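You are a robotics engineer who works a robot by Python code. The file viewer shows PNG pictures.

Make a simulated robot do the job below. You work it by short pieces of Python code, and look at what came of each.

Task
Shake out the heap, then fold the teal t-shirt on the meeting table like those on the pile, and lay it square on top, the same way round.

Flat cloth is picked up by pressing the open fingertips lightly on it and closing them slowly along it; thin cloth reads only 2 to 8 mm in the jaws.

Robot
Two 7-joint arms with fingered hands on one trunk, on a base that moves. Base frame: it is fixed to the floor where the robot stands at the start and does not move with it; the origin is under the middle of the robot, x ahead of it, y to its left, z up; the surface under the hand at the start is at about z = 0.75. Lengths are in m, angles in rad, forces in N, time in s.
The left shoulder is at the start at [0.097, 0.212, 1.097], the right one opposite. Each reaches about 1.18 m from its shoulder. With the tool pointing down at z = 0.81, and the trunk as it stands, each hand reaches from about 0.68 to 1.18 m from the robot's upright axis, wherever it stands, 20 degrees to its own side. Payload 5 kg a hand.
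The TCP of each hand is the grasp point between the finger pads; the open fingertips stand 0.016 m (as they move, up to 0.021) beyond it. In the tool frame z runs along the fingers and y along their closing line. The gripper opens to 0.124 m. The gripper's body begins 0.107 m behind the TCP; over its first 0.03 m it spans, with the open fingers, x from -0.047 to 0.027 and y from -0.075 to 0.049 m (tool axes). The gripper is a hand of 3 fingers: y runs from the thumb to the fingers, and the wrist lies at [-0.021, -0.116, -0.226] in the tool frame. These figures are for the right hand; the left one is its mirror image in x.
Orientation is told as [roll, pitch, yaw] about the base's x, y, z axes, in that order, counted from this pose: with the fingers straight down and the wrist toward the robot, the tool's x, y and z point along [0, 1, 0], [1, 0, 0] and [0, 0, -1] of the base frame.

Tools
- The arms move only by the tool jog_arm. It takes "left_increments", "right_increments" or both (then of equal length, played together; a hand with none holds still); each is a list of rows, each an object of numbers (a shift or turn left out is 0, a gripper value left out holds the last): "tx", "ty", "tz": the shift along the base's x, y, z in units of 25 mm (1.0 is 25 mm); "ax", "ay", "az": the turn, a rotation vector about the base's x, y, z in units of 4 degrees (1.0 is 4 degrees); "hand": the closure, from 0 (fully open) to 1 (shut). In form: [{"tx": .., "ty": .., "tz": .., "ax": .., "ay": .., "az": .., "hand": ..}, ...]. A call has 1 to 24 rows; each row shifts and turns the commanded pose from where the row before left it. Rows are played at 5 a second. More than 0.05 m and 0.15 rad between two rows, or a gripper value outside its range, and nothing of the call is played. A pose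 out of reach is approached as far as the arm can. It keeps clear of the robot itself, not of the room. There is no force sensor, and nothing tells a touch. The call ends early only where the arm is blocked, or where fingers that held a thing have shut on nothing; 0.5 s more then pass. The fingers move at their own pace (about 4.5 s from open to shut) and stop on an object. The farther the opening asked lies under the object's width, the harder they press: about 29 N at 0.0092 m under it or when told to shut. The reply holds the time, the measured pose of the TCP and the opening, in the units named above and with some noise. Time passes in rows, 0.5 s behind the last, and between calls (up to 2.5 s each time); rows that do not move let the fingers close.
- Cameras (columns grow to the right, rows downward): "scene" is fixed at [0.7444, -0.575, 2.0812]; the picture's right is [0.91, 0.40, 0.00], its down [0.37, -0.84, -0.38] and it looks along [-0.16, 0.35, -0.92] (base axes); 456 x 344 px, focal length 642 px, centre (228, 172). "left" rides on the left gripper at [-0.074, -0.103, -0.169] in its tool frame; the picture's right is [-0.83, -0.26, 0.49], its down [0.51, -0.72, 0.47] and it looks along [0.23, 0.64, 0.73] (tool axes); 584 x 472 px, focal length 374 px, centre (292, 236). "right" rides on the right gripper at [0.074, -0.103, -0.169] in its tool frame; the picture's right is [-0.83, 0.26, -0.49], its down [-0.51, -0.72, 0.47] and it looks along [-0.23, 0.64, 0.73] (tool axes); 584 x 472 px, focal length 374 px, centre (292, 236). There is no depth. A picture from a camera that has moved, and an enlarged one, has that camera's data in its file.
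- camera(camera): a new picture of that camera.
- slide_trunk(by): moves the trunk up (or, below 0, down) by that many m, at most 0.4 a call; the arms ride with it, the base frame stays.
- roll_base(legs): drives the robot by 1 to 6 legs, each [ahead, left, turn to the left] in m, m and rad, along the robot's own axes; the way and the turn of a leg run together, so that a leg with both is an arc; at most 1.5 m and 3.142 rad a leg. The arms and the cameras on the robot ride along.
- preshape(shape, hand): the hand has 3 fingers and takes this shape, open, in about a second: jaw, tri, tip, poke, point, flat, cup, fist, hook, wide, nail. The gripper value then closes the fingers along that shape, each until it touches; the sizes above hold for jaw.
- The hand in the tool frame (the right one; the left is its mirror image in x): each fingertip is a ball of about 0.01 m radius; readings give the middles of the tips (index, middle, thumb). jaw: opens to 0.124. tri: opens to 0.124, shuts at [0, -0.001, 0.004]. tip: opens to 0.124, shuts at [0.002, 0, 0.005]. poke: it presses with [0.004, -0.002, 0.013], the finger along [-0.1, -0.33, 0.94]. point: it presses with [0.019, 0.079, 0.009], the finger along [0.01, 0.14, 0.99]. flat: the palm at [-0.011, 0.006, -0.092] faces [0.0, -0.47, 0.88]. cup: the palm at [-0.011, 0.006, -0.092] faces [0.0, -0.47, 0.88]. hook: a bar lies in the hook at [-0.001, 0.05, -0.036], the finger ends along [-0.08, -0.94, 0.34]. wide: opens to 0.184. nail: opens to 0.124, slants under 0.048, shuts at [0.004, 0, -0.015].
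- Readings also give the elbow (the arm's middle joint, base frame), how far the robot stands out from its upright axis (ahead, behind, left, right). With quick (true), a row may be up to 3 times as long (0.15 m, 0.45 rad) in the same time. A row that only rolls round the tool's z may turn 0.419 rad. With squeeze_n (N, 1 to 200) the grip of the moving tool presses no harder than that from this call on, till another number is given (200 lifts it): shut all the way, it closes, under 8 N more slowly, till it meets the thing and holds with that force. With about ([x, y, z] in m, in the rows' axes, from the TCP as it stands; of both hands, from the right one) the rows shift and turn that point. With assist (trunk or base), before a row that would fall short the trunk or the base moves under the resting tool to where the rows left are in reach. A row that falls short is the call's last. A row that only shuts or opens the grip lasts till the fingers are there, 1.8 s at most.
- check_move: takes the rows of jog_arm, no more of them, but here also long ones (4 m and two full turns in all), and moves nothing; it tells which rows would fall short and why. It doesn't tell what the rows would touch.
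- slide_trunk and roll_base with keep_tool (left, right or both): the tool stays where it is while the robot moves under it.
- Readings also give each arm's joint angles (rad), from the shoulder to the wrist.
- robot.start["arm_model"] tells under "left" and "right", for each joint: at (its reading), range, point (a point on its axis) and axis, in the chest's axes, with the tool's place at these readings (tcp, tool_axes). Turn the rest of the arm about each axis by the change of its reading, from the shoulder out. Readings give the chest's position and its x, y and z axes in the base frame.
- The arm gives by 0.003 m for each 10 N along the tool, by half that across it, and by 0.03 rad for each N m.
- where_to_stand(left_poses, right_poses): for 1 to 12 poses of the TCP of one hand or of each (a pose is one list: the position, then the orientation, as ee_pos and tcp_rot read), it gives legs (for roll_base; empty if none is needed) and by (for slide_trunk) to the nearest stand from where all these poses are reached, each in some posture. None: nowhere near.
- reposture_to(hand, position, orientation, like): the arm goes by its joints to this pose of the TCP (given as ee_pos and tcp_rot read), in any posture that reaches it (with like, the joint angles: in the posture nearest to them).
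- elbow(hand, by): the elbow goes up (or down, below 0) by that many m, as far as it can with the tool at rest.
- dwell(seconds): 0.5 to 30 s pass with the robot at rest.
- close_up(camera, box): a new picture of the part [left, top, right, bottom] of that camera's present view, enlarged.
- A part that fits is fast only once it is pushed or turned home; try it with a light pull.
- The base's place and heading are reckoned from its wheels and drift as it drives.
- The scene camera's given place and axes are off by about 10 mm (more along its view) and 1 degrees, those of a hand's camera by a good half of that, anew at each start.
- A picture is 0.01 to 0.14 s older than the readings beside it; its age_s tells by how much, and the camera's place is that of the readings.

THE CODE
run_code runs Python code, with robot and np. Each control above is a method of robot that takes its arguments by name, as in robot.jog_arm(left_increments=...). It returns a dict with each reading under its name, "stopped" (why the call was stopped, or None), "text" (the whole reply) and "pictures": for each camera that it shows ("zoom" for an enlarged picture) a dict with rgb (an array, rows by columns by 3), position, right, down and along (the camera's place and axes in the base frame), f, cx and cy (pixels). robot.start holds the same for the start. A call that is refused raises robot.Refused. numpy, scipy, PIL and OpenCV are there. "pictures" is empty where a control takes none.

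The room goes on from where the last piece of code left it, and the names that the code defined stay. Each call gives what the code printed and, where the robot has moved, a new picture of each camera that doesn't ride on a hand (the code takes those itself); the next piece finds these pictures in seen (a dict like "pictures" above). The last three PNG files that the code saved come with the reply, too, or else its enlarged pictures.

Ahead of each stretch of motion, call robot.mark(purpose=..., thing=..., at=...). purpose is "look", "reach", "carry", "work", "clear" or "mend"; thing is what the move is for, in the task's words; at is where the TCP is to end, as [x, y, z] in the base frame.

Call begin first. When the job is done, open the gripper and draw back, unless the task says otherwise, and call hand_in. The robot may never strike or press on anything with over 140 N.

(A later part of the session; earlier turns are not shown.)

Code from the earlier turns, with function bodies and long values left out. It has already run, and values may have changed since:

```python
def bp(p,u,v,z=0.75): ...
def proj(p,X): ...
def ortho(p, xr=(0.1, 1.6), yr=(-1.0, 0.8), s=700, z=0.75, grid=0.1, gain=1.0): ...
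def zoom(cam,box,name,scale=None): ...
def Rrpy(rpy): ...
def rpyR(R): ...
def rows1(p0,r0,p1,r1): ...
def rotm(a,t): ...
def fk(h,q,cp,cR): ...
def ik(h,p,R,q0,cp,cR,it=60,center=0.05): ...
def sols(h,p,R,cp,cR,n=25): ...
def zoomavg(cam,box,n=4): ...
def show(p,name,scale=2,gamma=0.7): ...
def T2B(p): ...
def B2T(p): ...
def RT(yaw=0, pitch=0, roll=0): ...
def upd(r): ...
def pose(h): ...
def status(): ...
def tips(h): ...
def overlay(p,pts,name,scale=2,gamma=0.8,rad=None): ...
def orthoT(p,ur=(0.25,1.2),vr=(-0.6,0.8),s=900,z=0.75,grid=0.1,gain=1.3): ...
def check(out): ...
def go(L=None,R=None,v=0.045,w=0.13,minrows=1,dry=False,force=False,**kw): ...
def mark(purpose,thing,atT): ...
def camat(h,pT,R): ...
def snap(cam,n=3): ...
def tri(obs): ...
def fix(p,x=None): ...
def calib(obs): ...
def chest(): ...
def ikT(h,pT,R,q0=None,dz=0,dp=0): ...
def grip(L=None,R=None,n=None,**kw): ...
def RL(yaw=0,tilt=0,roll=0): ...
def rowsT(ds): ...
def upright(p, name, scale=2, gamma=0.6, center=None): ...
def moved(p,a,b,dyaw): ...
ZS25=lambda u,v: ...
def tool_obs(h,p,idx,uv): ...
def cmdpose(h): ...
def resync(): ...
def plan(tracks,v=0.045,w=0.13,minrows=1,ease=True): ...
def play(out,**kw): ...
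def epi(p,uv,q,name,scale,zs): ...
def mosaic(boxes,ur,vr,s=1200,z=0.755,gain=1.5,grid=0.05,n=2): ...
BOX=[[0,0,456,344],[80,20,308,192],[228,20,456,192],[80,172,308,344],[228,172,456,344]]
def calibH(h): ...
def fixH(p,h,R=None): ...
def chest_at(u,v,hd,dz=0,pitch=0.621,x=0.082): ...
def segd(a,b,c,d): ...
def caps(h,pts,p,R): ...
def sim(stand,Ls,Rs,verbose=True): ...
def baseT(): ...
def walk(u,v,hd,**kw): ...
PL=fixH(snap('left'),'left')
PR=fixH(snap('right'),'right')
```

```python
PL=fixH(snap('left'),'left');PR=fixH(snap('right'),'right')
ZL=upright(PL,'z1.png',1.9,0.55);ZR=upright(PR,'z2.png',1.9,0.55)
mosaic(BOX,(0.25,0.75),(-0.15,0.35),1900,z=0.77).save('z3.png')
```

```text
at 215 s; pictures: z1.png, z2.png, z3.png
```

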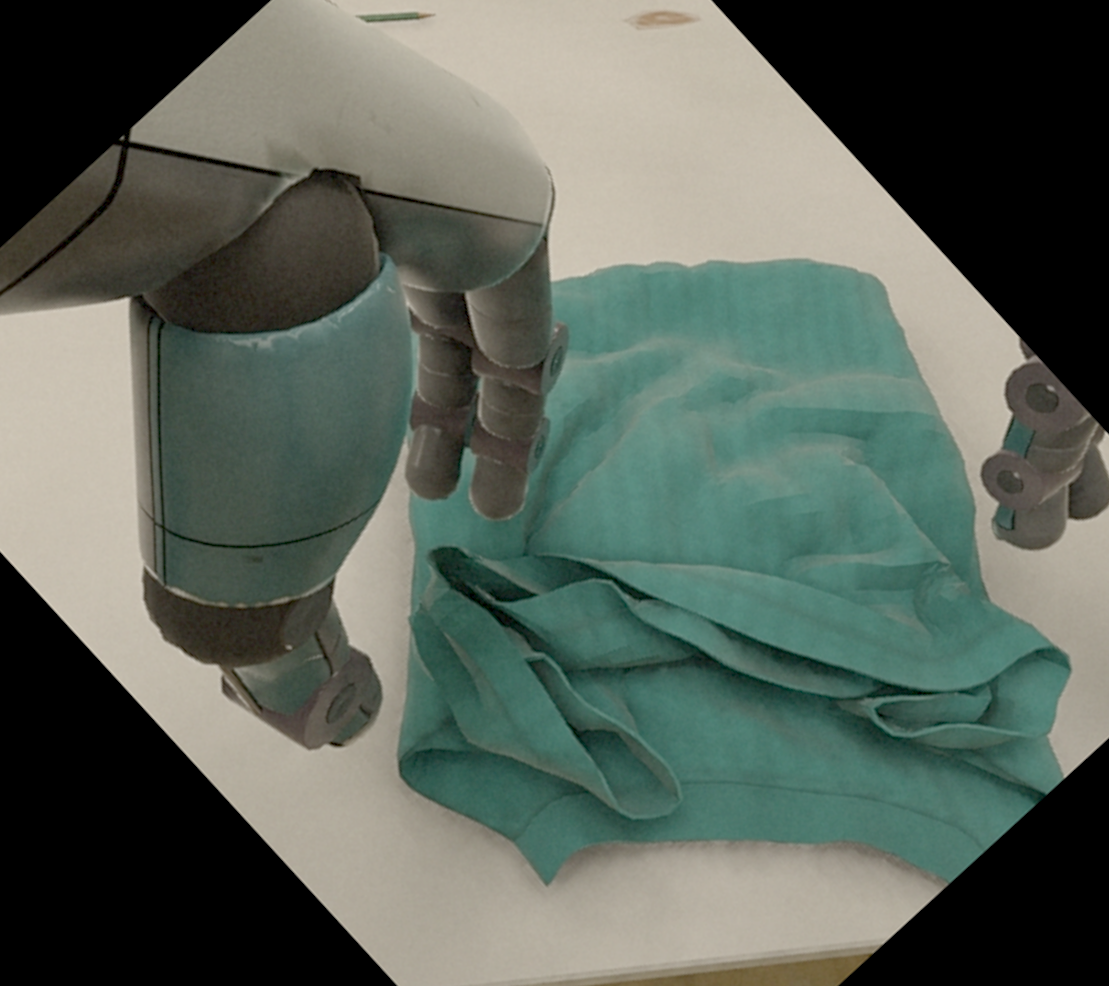

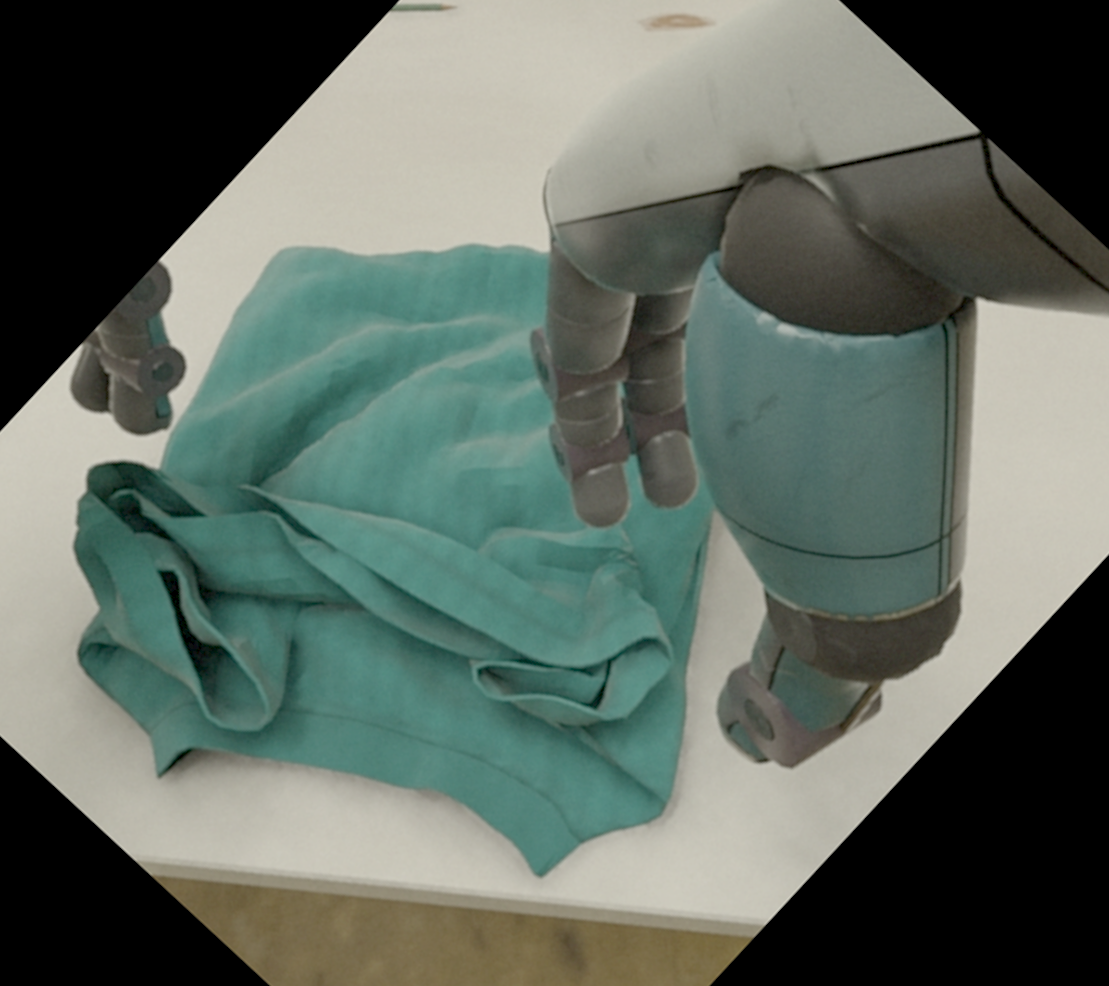

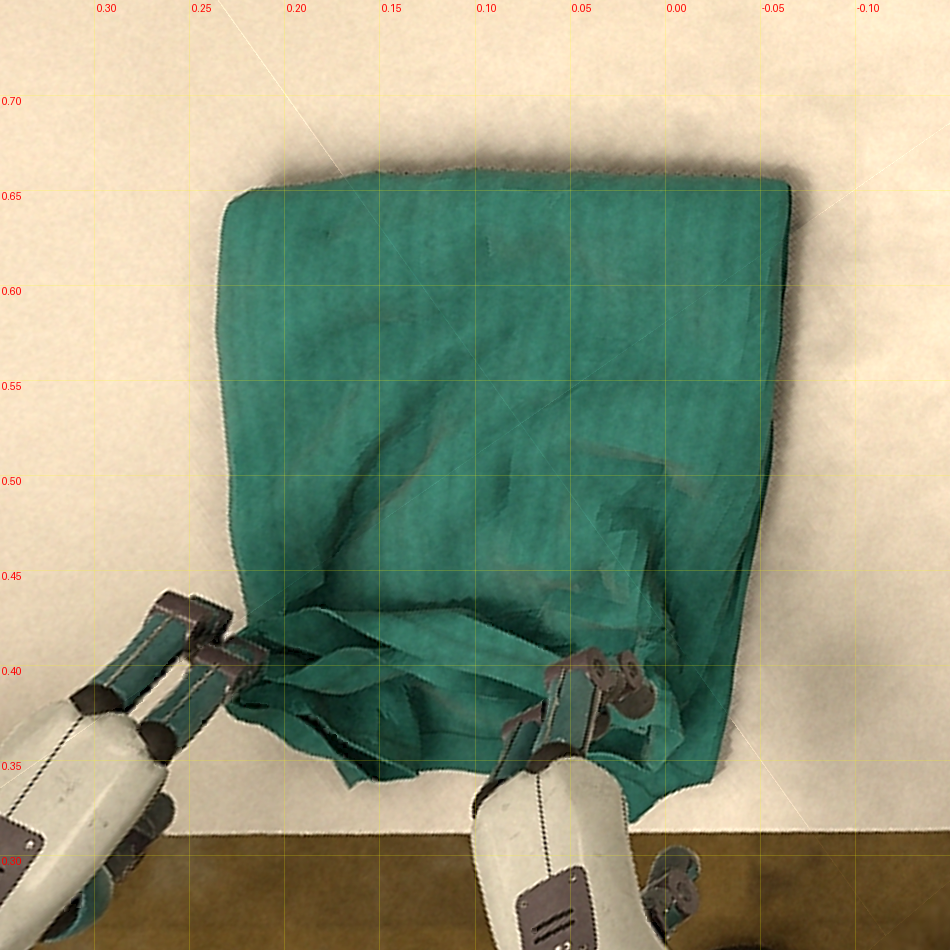

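```python
status()
for nm,a,b in [('L hem corner',(433,550),(92,467)),('L flap tip',(645,817),(250,730)),('R hem corner',(1068,668),(670,662)),('L shoulder',(400,770),(79,660)),('L collar',(547,884),(160,776)),('R flap tip',(865,700),(473,662)),('hem mid',(603,562),(245,487)),('back hem',(600,580),(270,513))]:
    print(nm,tri([(ZL,a),(ZR,b)]))
print('R shoulder',B2T(bp(ZR,665,812,0.757)),'R collar',B2T(bp(ZR,541,876,0.755)),'neck',B2T(bp(ZR,583,842,0.755)),'edge',B2T(bp(ZR,600,905,0.75)))
print('L neck',B2T(bp(ZL,520,843,0.755)),'edge',B2T(bp(ZL,600,975,0.75)))
show(zoomavg('scene',[125,80,325,260],3),'z1.png',2.5,0.5)
```

```text
left T [0.395 0.205 0.86 ] rpyT [-0.    0.05 -0.45] open 0.0595 q [1.918, 1.025, -1.279, 2.363, 1.054, -1.323, 0.894] elb [0.16 0.68 1.03]
right T [ 0.37  -0.01   0.861] rpyT [0.   0.05 0.45] open 0.059 q [1.953, 0.967, -1.321, 2.416, 1.026, -1.365, 0.993] elb [ 0.19 -0.5   1.03]
t 214.1 base T [-0.203  0.083] -0.006 chest [-0.122  0.082  1.109] [0.7958, -0.1654, -0.5825] [-0.286, 0.278]
L hem corner (array([0.418, 0.204, 0.834]), [0.0009, 0.0009])
L flap tip (array([0.347, 0.138, 0.771]), [0.0015, 0.0015])
R hem corner (array([ 0.374, -0.013,  0.802]), [0.0015, 0.0015])
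L shoulder (array([0.374, 0.225, 0.759]), [0.0005, 0.0005])
L collar (array([0.332, 0.173, 0.754]), [0.0013, 0.0013])
R flap tip (array([0.372, 0.057, 0.791]), [0.0011, 0.0011])
hem mid (array([0.415, 0.147, 0.829]), [0.0018, 0.0018])
back hem (array([0.421, 0.146, 0.807]), [0.0011, 0.0011])
R shoulder [ 0.339 -0.017  0.757] R collar [0.314 0.026 0.755] neck [0.326 0.012 0.755] edge [0.308 0.005 0.75 ]
L neck [0.345 0.182 0.755] edge [0.304 0.158 0.75 ]
at 215 s; pictures: z1.png
```

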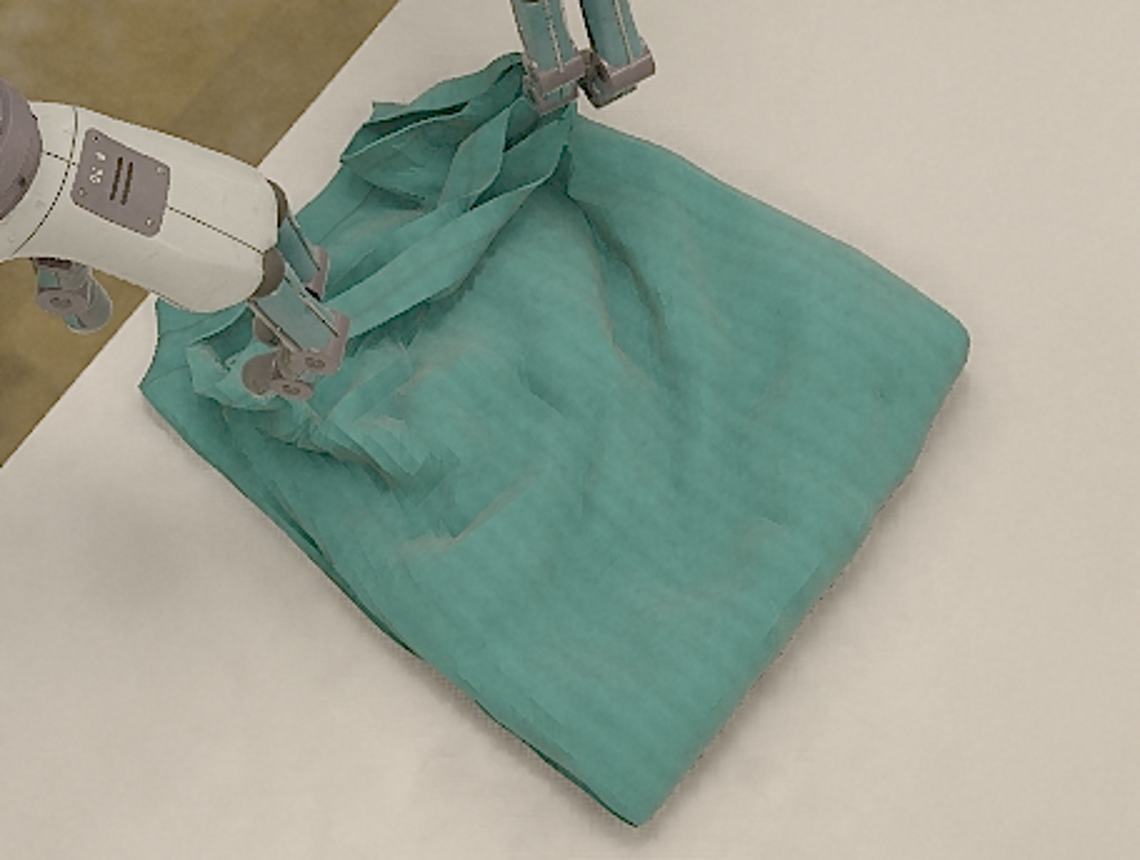

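```python
mark('reach','folded teal t-shirt',[0.35,0.008,0.771])
walk(-0.27,0.09,0.0,keep_tool='both');status()
Lw=[([0.412,0.186,0.858],RL(-0.45,0.05),0.5),([0.408,0.186,0.825],RL(-0.47,0.08),0.5),([0.374,0.194,0.803],RL(-0.5,0.12),0.5)]
Rw=[([0.37,0.006,0.85],RL(0.42,0.05),0.48),([0.366,0.008,0.82],RL(0.4,0.08),0.48),([0.35,0.008,0.80],RL(0.4,0.12),0.48)]
go(L=Lw+[([0.374,0.194,0.769],None)],R=Rw+[([0.35,0.008,0.771],None)],dry=True)
go(L=Lw,R=Rw,v=0.02);status()
PL=fixH(snap('left'),'left');PR=fixH(snap('right'),'right')
ZL=upright(PL,'z1.png',1.9,0.55);ZR=upright(PR,'z2.png',1.9,0.55)
```

```text
left T [0.393 0.205 0.86 ] rpyT [ 0.01  0.05 -0.45] open 0.0597 q [1.941, 0.939, -1.292, 2.196, 1.07, -1.293, 0.803] elb [0.13 0.67 1.03]
right T [ 0.369 -0.01   0.86 ] rpyT [-0.    0.05  0.45] open 0.061 q [1.963, 0.941, -1.321, 2.258, 1.054, -1.314, 0.88] elb [ 0.13 -0.49  1.03]
t 217.2 base T [-0.272  0.087] 0.009 chest [-0.191  0.088  1.108] [0.797, -0.1594, -0.5826] [-0.286, 0.278]
rows 4 every row is in reach
left T [0.374 0.194 0.803] rpyT [ 0.   -0.12 -0.5 ] open 0.0597 q [1.785, 1.009, -1.325, 2.297, 0.784, -1.093, 0.867] elb [0.09 0.69 0.99]
right T [0.35  0.008 0.8  ] rpyT [-0.   -0.12  0.4 ] open 0.0635 q [1.806, 0.962, -1.381, 2.37, 0.668, -1.23, 1.079] elb [ 0.11 -0.49  0.99]
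t 219.3 base T [-0.272  0.087] 0.009 chest [-0.191  0.088  1.109] [0.7973, -0.1595, -0.5821] [-0.286, 0.278]
at 219 s; pictures: scene, z1.png, z2.png
```

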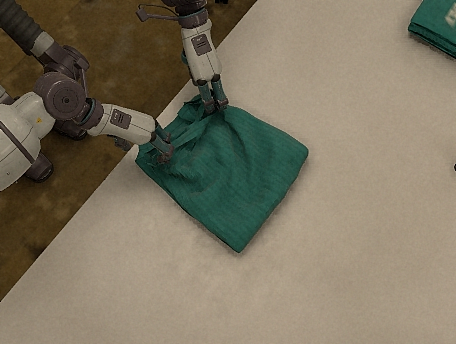

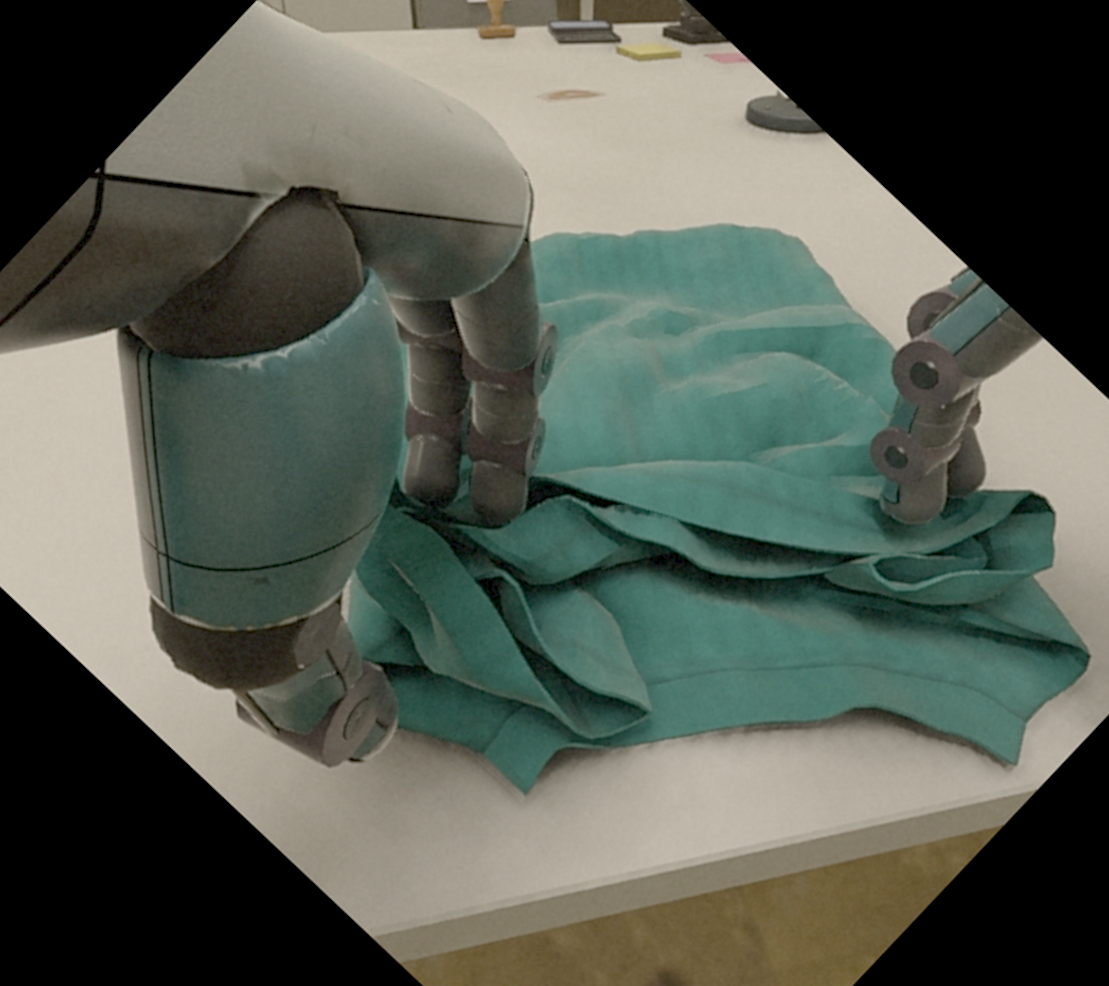

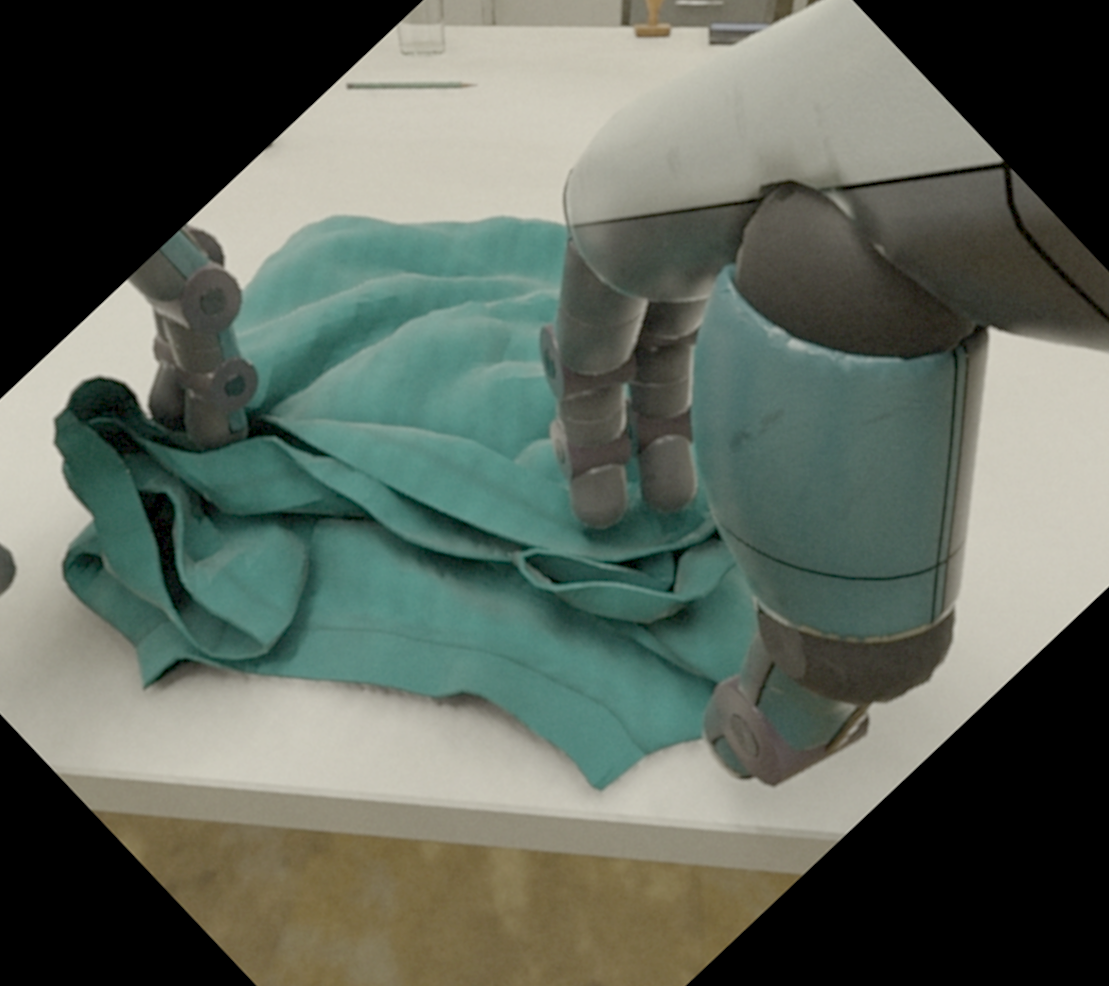

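```python
print(status())
```

```text
left T [0.374 0.194 0.803] rpyT [ 0.   -0.12 -0.5 ] open 0.0597 q [1.785, 1.009, -1.325, 2.297, 0.784, -1.093, 0.867] elb [0.09 0.69 0.99]
right T [0.35  0.008 0.8  ] rpyT [-0.   -0.12  0.4 ] open 0.0635 q [1.806, 0.962, -1.381, 2.37, 0.668, -1.23, 1.079] elb [ 0.11 -0.49  0.99]
t 219.3 base T [-0.272  0.087] 0.009 chest [-0.191  0.088  1.109] [0.7973, -0.1595, -0.5821] [-0.286, 0.278]
None
at 219 s; pictures: none, as the robot has not moved
```

```python
pl=fixH(snap('left'),'left');pr=fixH(snap('right'),'right')
ul=upright(pl,'l.png',1.7,0.6);ur_=upright(pr,'r.png',1.7,0.6)
ps=snap('scene',2);show(ps,'s.png',2.2,0.7)
print(tips('left').round(3),tips('right').round(3))
```

```text
[[0.432 0.081 0.803]
 [0.448 0.099 0.802]
 [0.375 0.14  0.796]] [[ 0.384 -0.046  0.8  ]
 [ 0.39  -0.07   0.8  ]
 [ 0.303 -0.071  0.792]]
at 219 s; pictures: l.png, r.png, s.png
```

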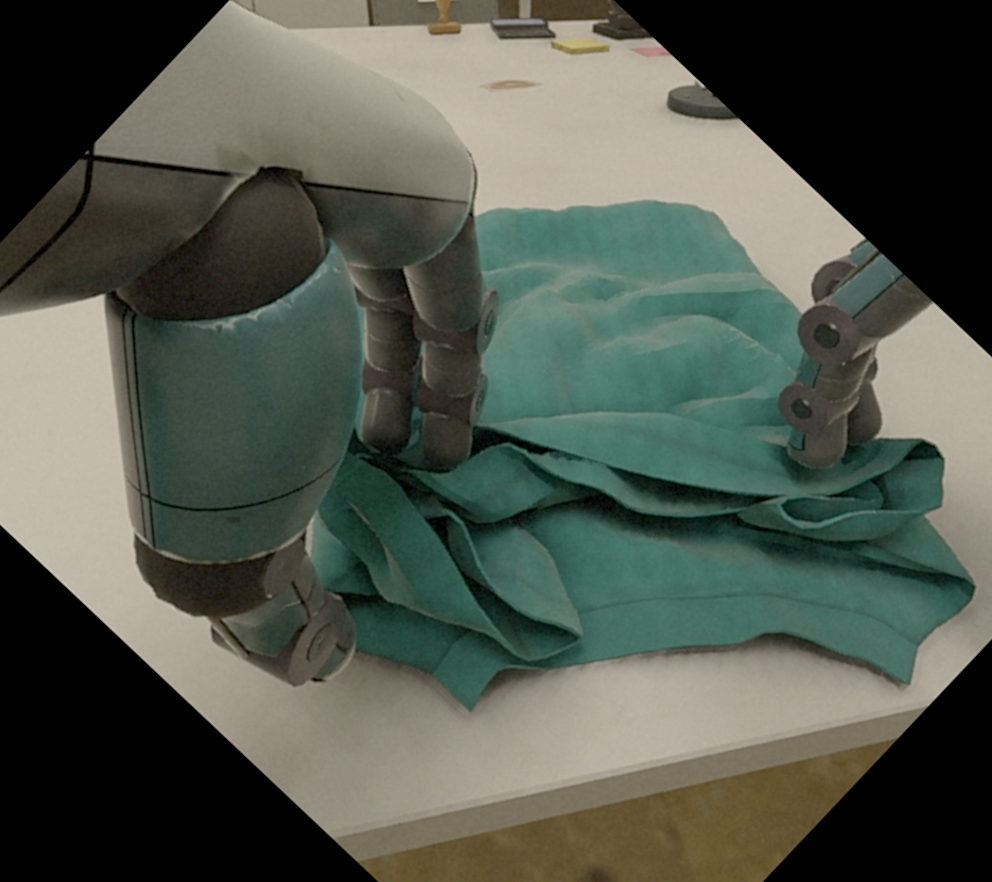

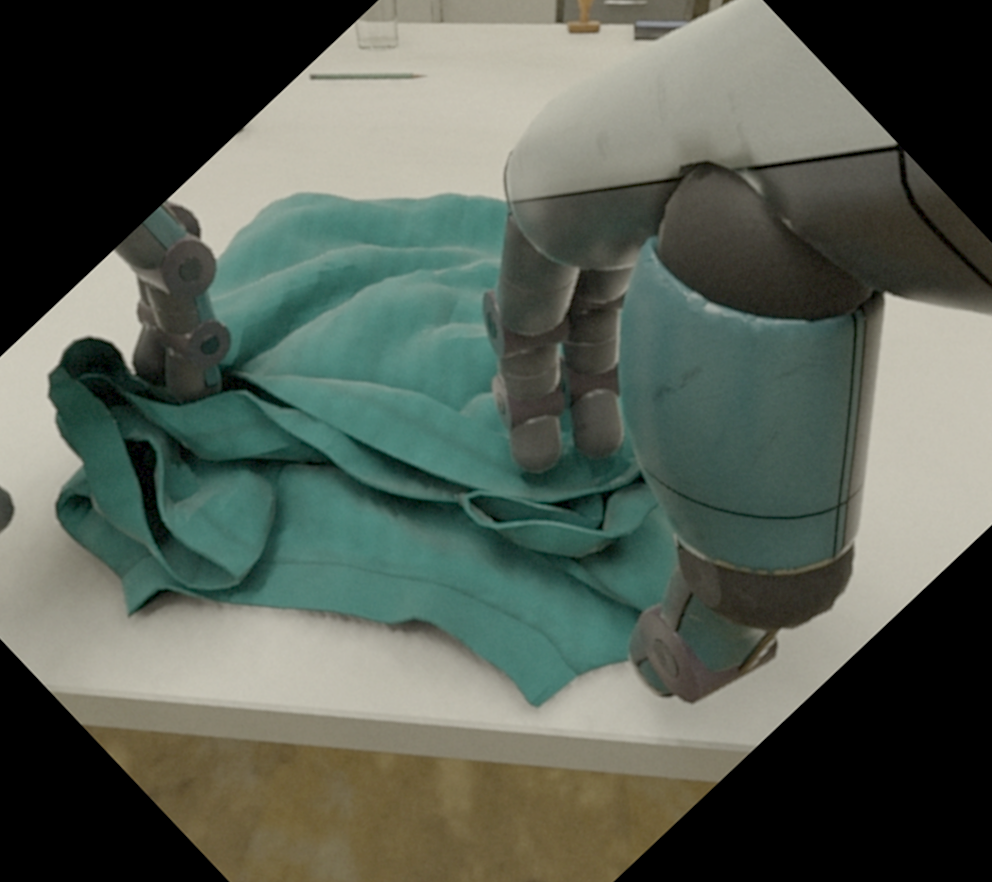

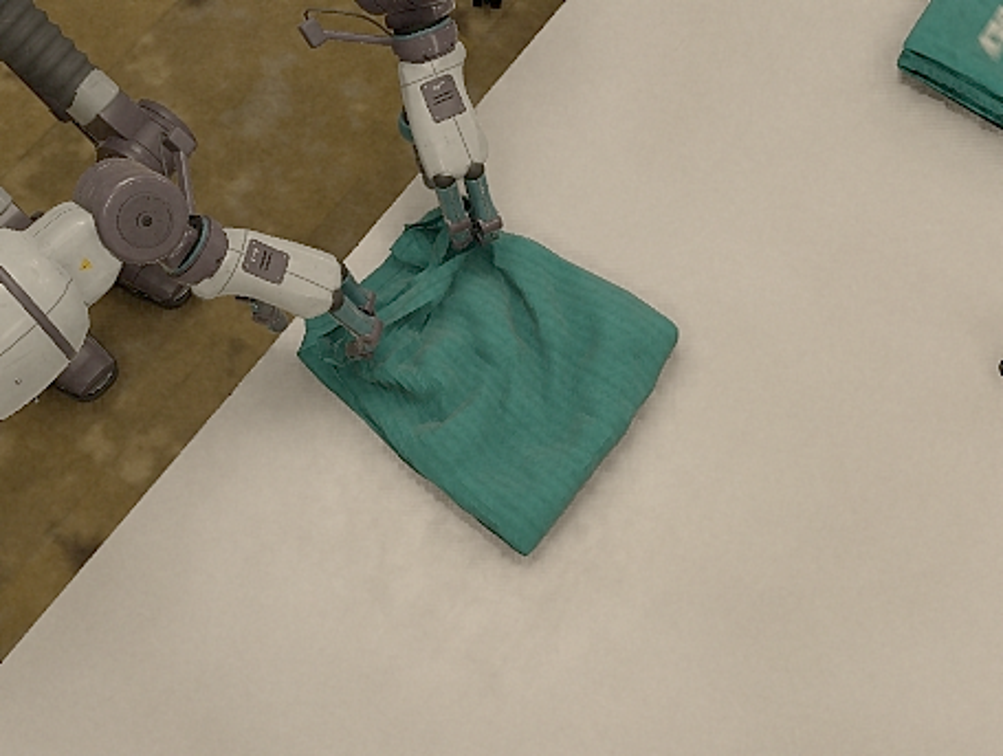

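```python
for h in ['left','right']: print(h,np.array([B2T(t) for t in tips(h)]).round(3))
def T3(a,b): 
    r=tri([(ul,a),(ur_,b)]); 
    return r
for nm,a,b in [('left neck',(470,710),(131,613)),('right neck',(908,684),(538,705)),('hem at left finger',(478,425),(235,373)),('flap loop tip',(580,635),(273,500)),('R flap tip',(738,515),(462,492)),('Lindex tip',(447,445),(192,385)),('Rindex',(816,445),(535,445))]:
    r=T3(a,b)
    try: print(nm,B2T(r[0]).round(3),r[1:])
    except Exception as e: print(nm,B2T(r).round(3))
mosaic(BOX,(0.28,0.72),(-0.1,0.34),2000,z=0.775).save('m.png')
```

```text
left [[0.407 0.167 0.803]
 [0.418 0.188 0.802]
 [0.339 0.213 0.796]]
right [[ 0.385  0.033  0.8  ]
 [ 0.396  0.01   0.8  ]
 [ 0.311 -0.008  0.792]]
left neck [0.289 0.236 0.755] ([0.0022, 0.0022],)
right neck [0.299 0.089 0.755] ([0.0022, 0.0022],)
hem at left finger [0.373 0.235 0.805] ([0.0009, 0.0009],)
flap loop tip [0.318 0.198 0.778] ([0.0156, 0.0156],)
R flap tip [0.358 0.135 0.777] ([0.0042, 0.0042],)
Lindex tip [0.361 0.246 0.805] ([0.0008, 0.0008],)
Rindex [0.367 0.11  0.802] ([0.0021, 0.0021],)
at 219 s; pictures: m.png
```

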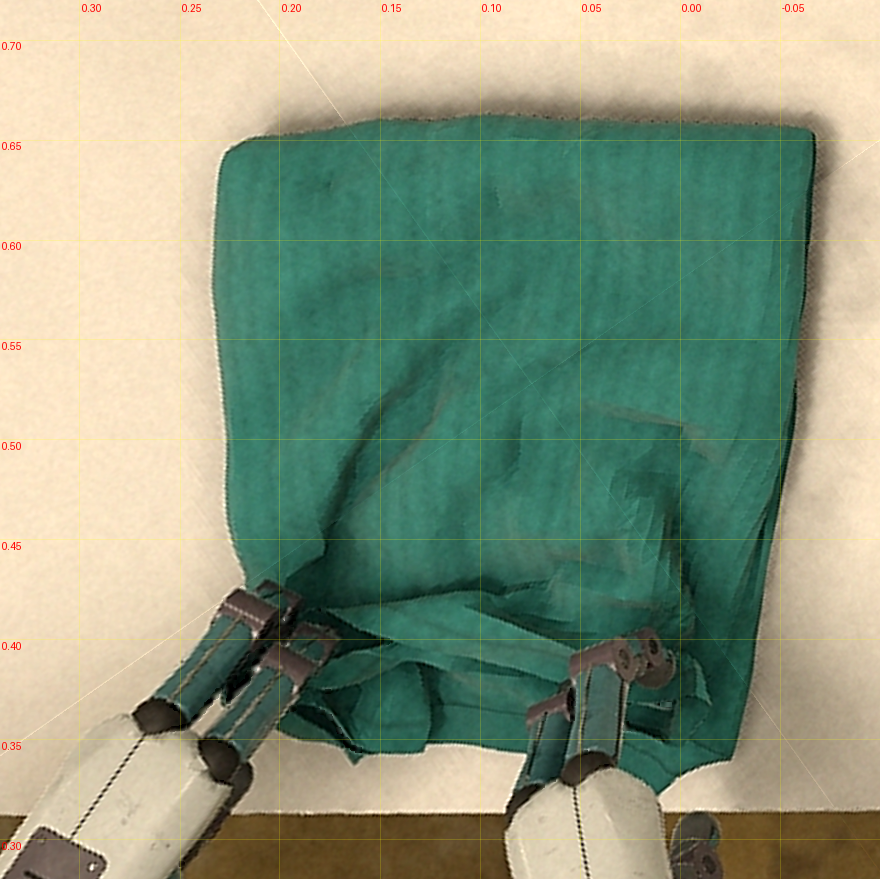

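```python
RLl=RL(-0.5,0.12);RLr=RL(0.4,0.12)
mark('reach','teal t-shirt',(0.402,0.197,0.806))
go(L=[((0.378,0.196,0.835),RLl,0.46),((0.402,0.197,0.835),RLl,0.42),((0.403,0.197,0.806),RLl,0.42)],
   R=[((0.351,0.008,0.812),RLr,0.46),((0.362,0.008,0.812),RLr,0.44),((0.362,0.008,0.798),RLr,0.44)],v=0.025)
status()
pl=fixH(snap('left'),'left');pr=fixH(snap('right'),'right')
ul=upright(pl,'l.png',1.7,0.6);ur_=upright(pr,'r.png',1.7,0.6)
for h in ['left','right']: print(h,np.array([B2T(t) for t in tips(h)]).round(3))
```

```text
left T [0.403 0.198 0.806] rpyT [ 0.   -0.12 -0.5 ] open 0.0698 q [1.808, 0.99, -1.323, 2.227, 0.826, -1.068, 0.819] elb [0.1  0.68 1.  ]
right T [0.362 0.008 0.798] rpyT [-0.   -0.12  0.4 ] open 0.068 q [1.803, 0.953, -1.368, 2.34, 0.679, -1.22, 1.058] elb [ 0.12 -0.49  0.99]
t 221.0 base T [-0.272  0.087] 0.009 chest [-0.191  0.088  1.108] [0.7969, -0.1593, -0.5828] [-0.286, 0.278]
left [[0.438 0.168 0.807]
 [0.451 0.189 0.807]
 [0.363 0.219 0.797]]
right [[ 0.399  0.034  0.799]
 [ 0.41   0.011  0.798]
 [ 0.322 -0.009  0.79 ]]
at 223 s; pictures: scene, l.png, r.png
```

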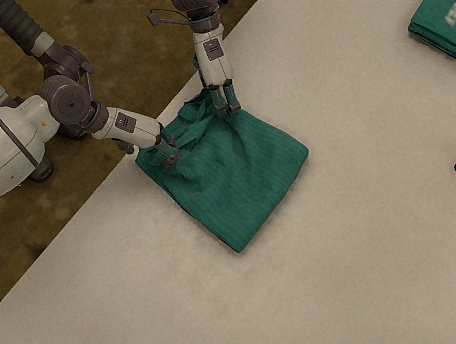

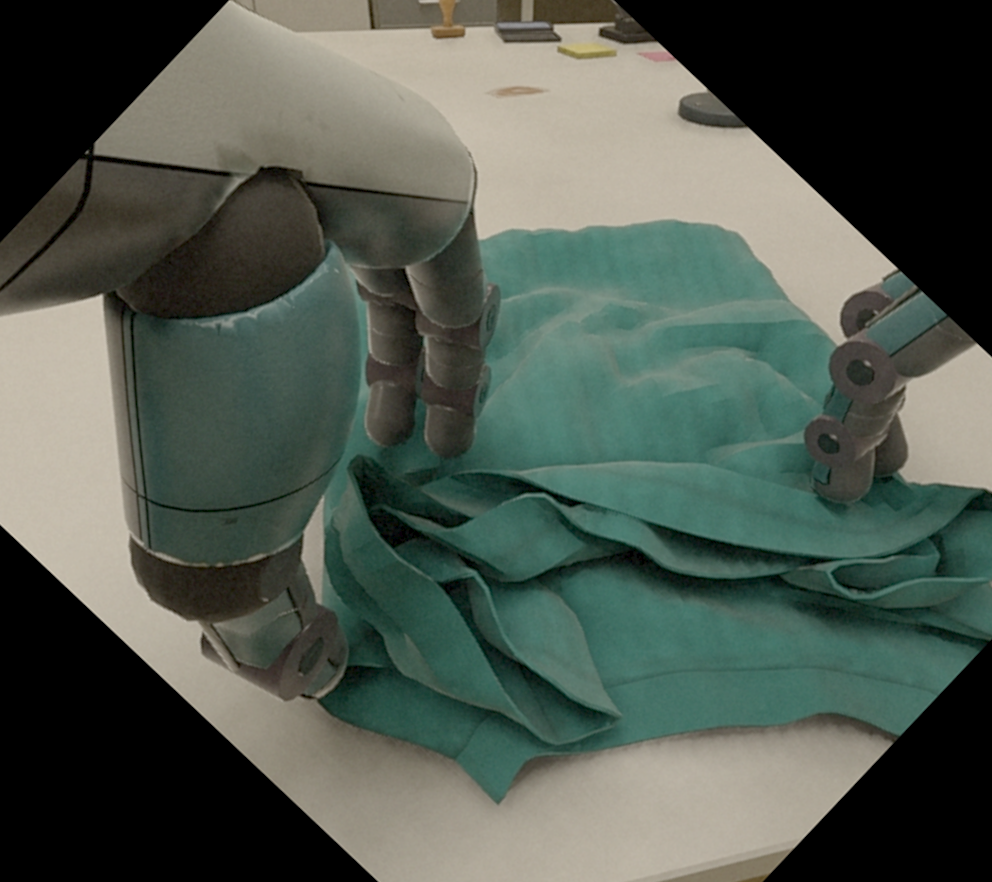

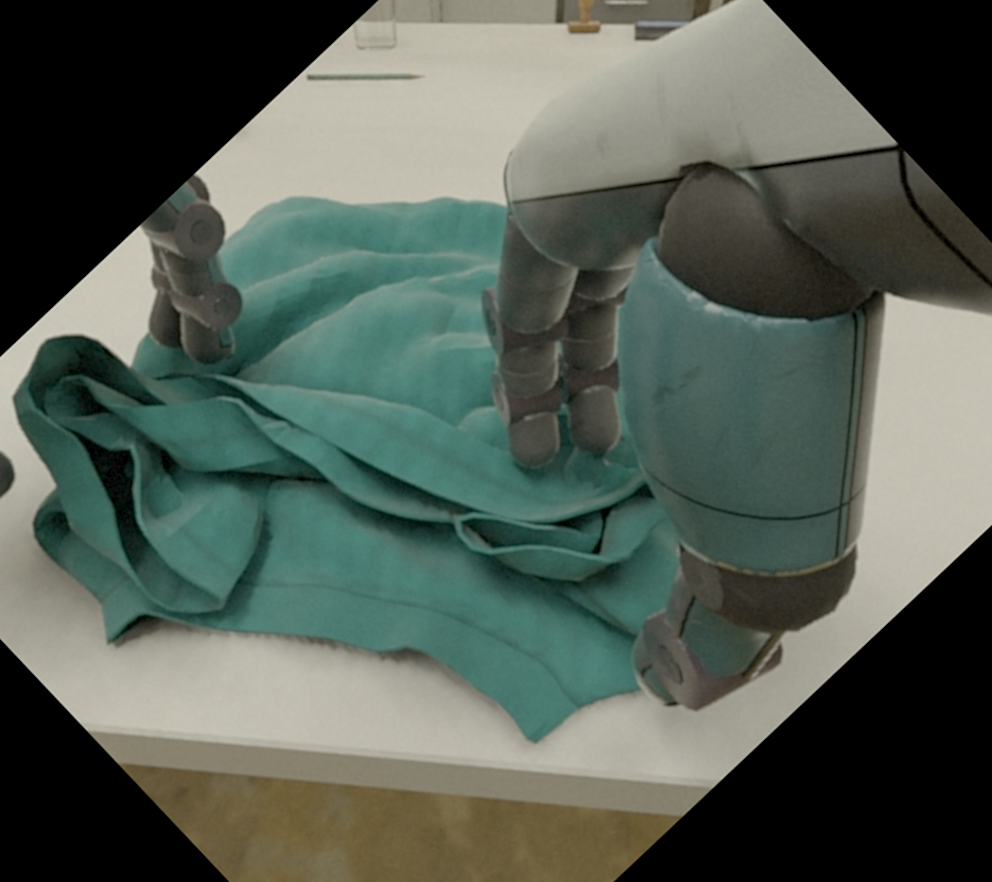

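```python
mark('reach','teal t-shirt',(0.384,0.2,0.769))
go(L=[((0.398,0.2,0.792),RLl,0.42),((0.386,0.202,0.779),RLl,0.42),((0.385,0.202,0.769),RLl,0.42)],
   R=[((0.362,0.008,0.788),RLr,0.44),((0.360,0.008,0.779),RLr,0.44),((0.360,0.008,0.771),RLr,0.44)],v=0.012)
status()
pl=fixH(snap('left'),'left');pr=fixH(snap('right'),'right')
ul=upright(pl,'l.png',1.7,0.6);ur_=upright(pr,'r.png',1.7,0.6)
for h in ['left','right']: print(h,np.array([B2T(t) for t in tips(h)]).round(3))
```

```text
left T [0.385 0.202 0.771] rpyT [ 0.   -0.12 -0.5 ] open 0.0705 q [1.735, 1.012, -1.337, 2.255, 0.737, -1.035, 0.846] elb [0.08 0.69 0.98]
right T [0.36  0.008 0.772] rpyT [-0.   -0.12  0.4 ] open 0.0683 q [1.768, 0.953, -1.398, 2.332, 0.618, -1.192, 1.073] elb [ 0.11 -0.49  0.98]
t 225.0 base T [-0.272  0.087] 0.009 chest [-0.191  0.088  1.108] [0.797, -0.1594, -0.5826] [-0.286, 0.278]
left [[0.42  0.172 0.773]
 [0.433 0.195 0.771]
 [0.345 0.224 0.762]]
right [[ 0.397  0.034  0.773]
 [ 0.408  0.01   0.772]
 [ 0.319 -0.009  0.764]]
at 225 s; pictures: scene, l.png, r.png
```

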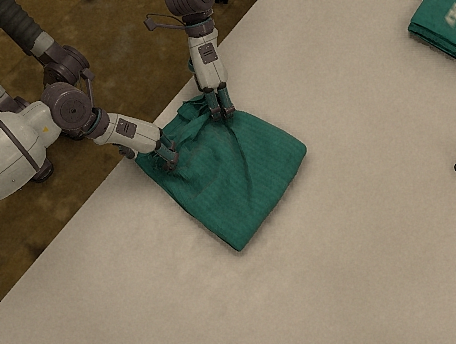

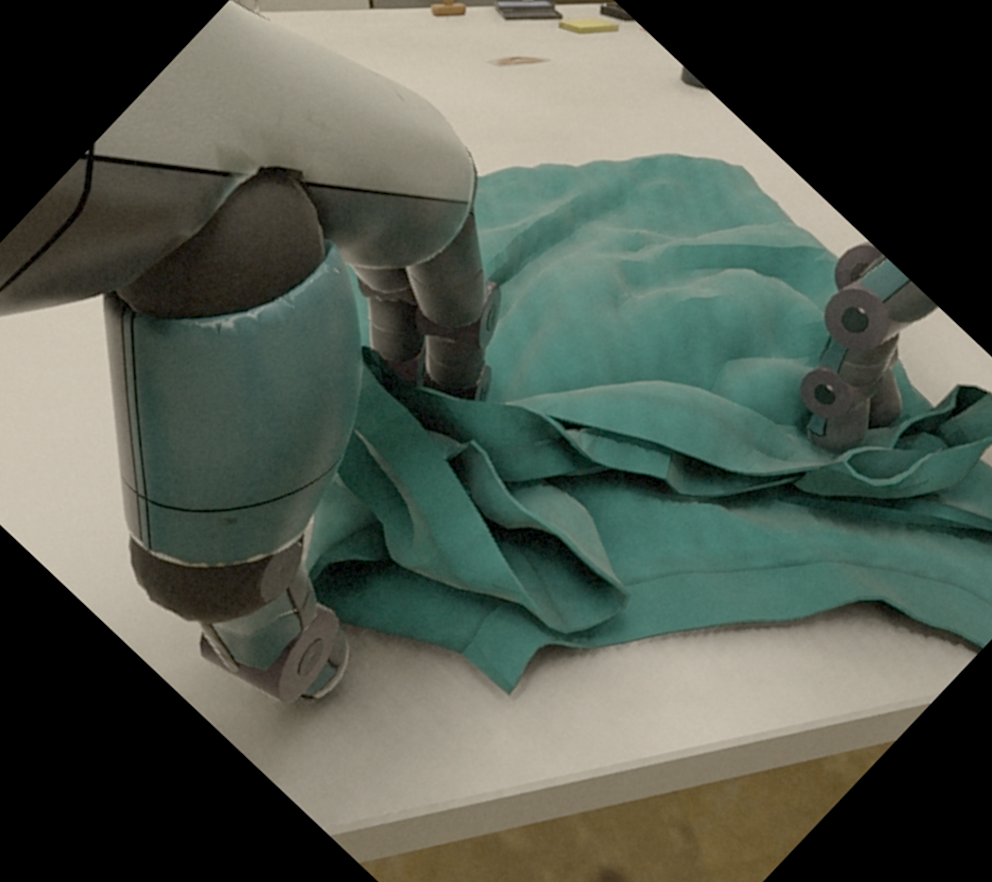

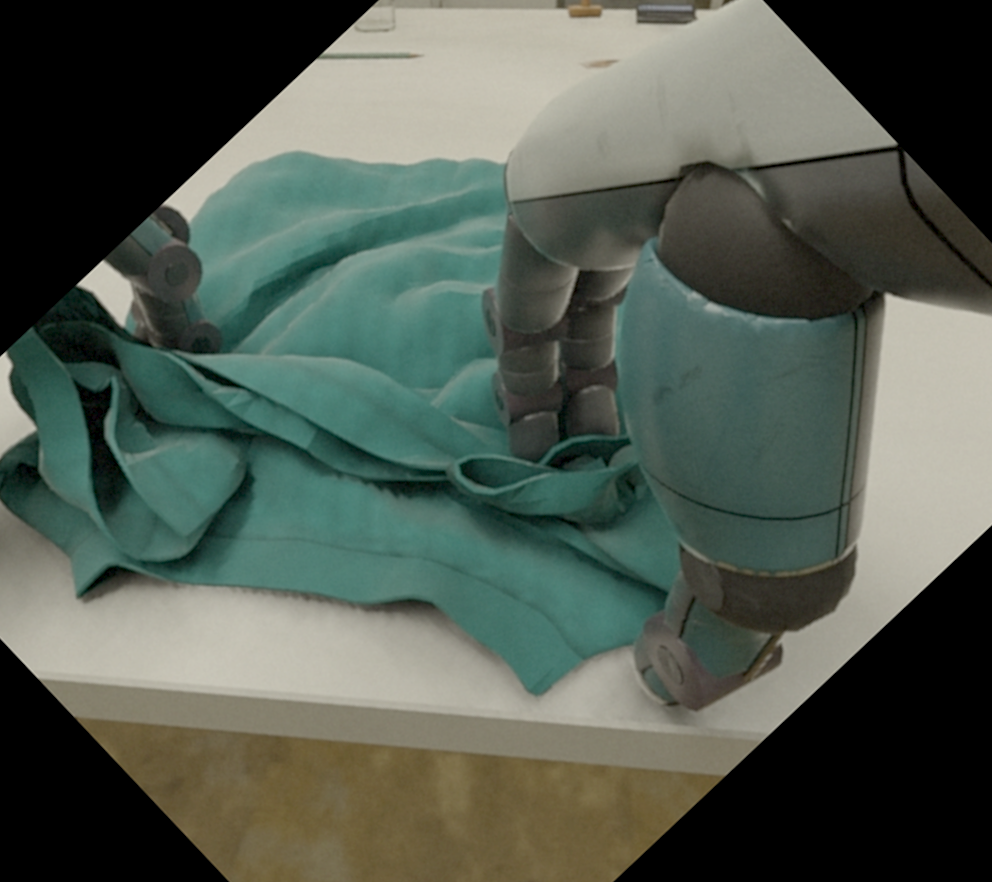

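```python
mark('reach','teal t-shirt',(0.398,0.195,0.764))
RLl=RL(-0.5,0.17);RLr=RL(0.4,0.17)
go(L=[((0.386,0.202,0.767),RLl,0.47),((0.393,0.198,0.765),RLl,0.72)],
   R=[((0.361,0.008,0.769),RLr,0.49),((0.368,0.011,0.767),RLr,0.72)],v=0.012,minrows=9)
status()
pl=fixH(snap('left'),'left');pr=fixH(snap('right'),'right')
ul=upright(pl,'l.png',1.7,0.6);ur_=upright(pr,'r.png',1.7,0.6)
for h in ['left','right']: print(h,np.array([B2T(t) for t in tips(h)]).round(3))
```

```text
left T [0.393 0.197 0.769] rpyT [ 0.   -0.18 -0.5 ] open 0.0297 q [1.703, 1.012, -1.326, 2.251, 0.667, -0.993, 0.873] elb [0.08 0.69 0.97]
right T [0.367 0.012 0.769] rpyT [ 0.   -0.17  0.4 ] open 0.0262 q [1.74, 0.955, -1.393, 2.328, 0.546, -1.155, 1.089] elb [ 0.11 -0.49  0.97]
t 227.6 base T [-0.272  0.087] 0.009 chest [-0.191  0.088  1.108] [0.7972, -0.1595, -0.5823] [-0.286, 0.278]
left [[0.408 0.179 0.769]
 [0.422 0.2   0.769]
 [0.379 0.204 0.764]]
right [[0.379 0.026 0.769]
 [0.395 0.007 0.77 ]
 [0.354 0.007 0.766]]
at 229 s; pictures: scene, l.png, r.png
```

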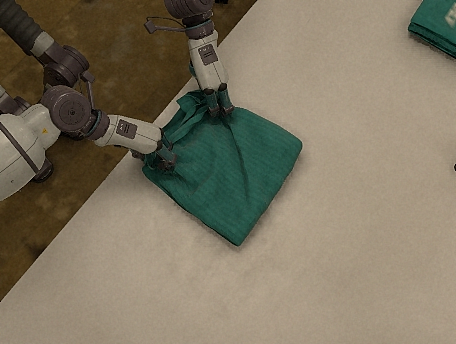

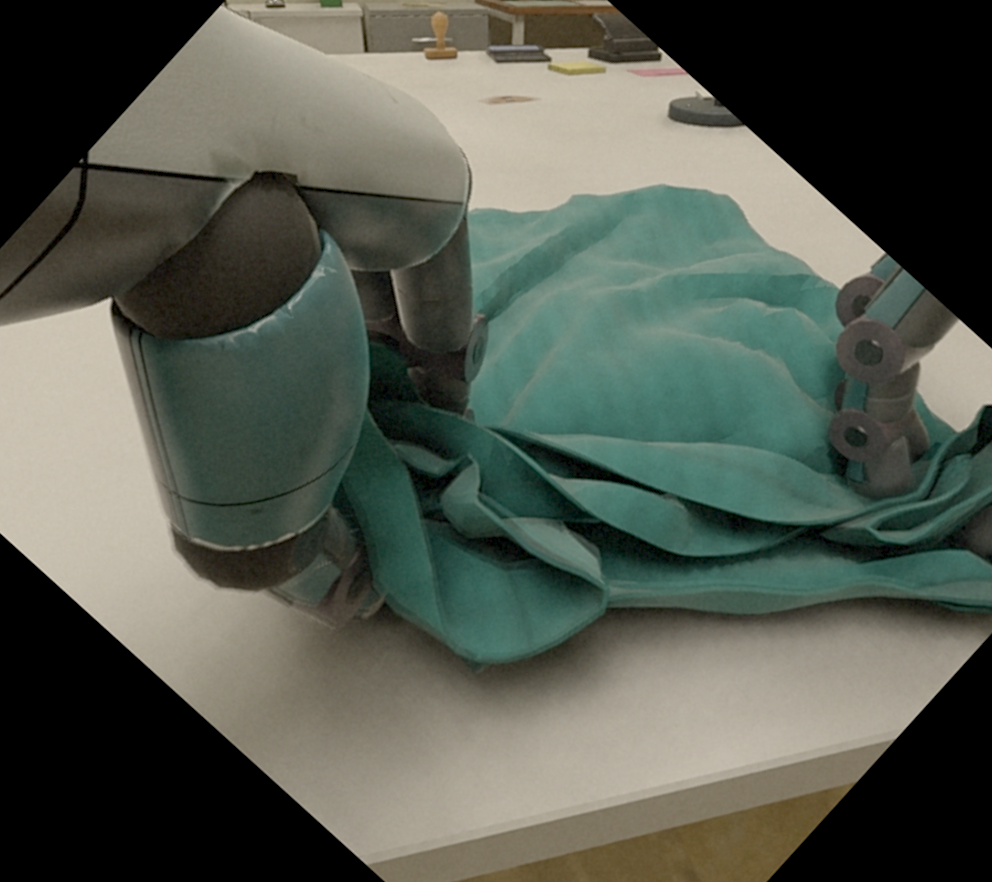

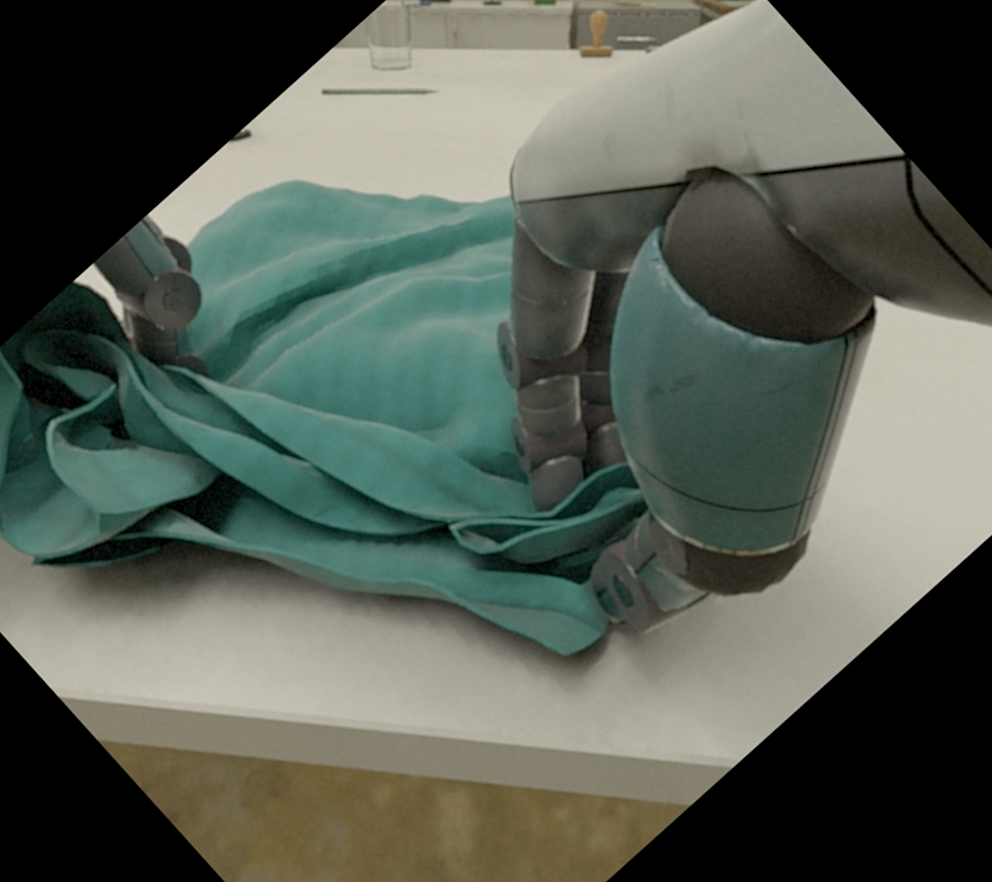

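```python
go(L=[((0.394,0.198,0.765),RLl,1.0)],R=[((0.369,0.011,0.766),RLr,1.0)],v=0.012,minrows=6)
play({'left':[dict(hand=1.0)],'right':[dict(hand=1.0)]})
status()
pl=fixH(snap('left'),'left');pr=fixH(snap('right'),'right')
ul=upright(pl,'l.png',1.7,0.6);ur_=upright(pr,'r.png',1.7,0.6)
```

```text
left T [0.394 0.197 0.77 ] rpyT [ 0.   -0.18 -0.5 ] open 0.015 q [1.705, 1.011, -1.326, 2.25, 0.668, -0.993, 0.871] elb [0.08 0.69 0.97]
right T [0.369 0.012 0.77 ] rpyT [ 0.   -0.18  0.4 ] open 0.0107 q [1.74, 0.953, -1.391, 2.327, 0.545, -1.154, 1.089] elb [ 0.11 -0.49  0.97]
t 231.7 base T [-0.272  0.087] 0.009 chest [-0.192  0.088  1.108] [0.7973, -0.1595, -0.5822] [-0.286, 0.278]
at 234 s; pictures: scene, l.png, r.png
```

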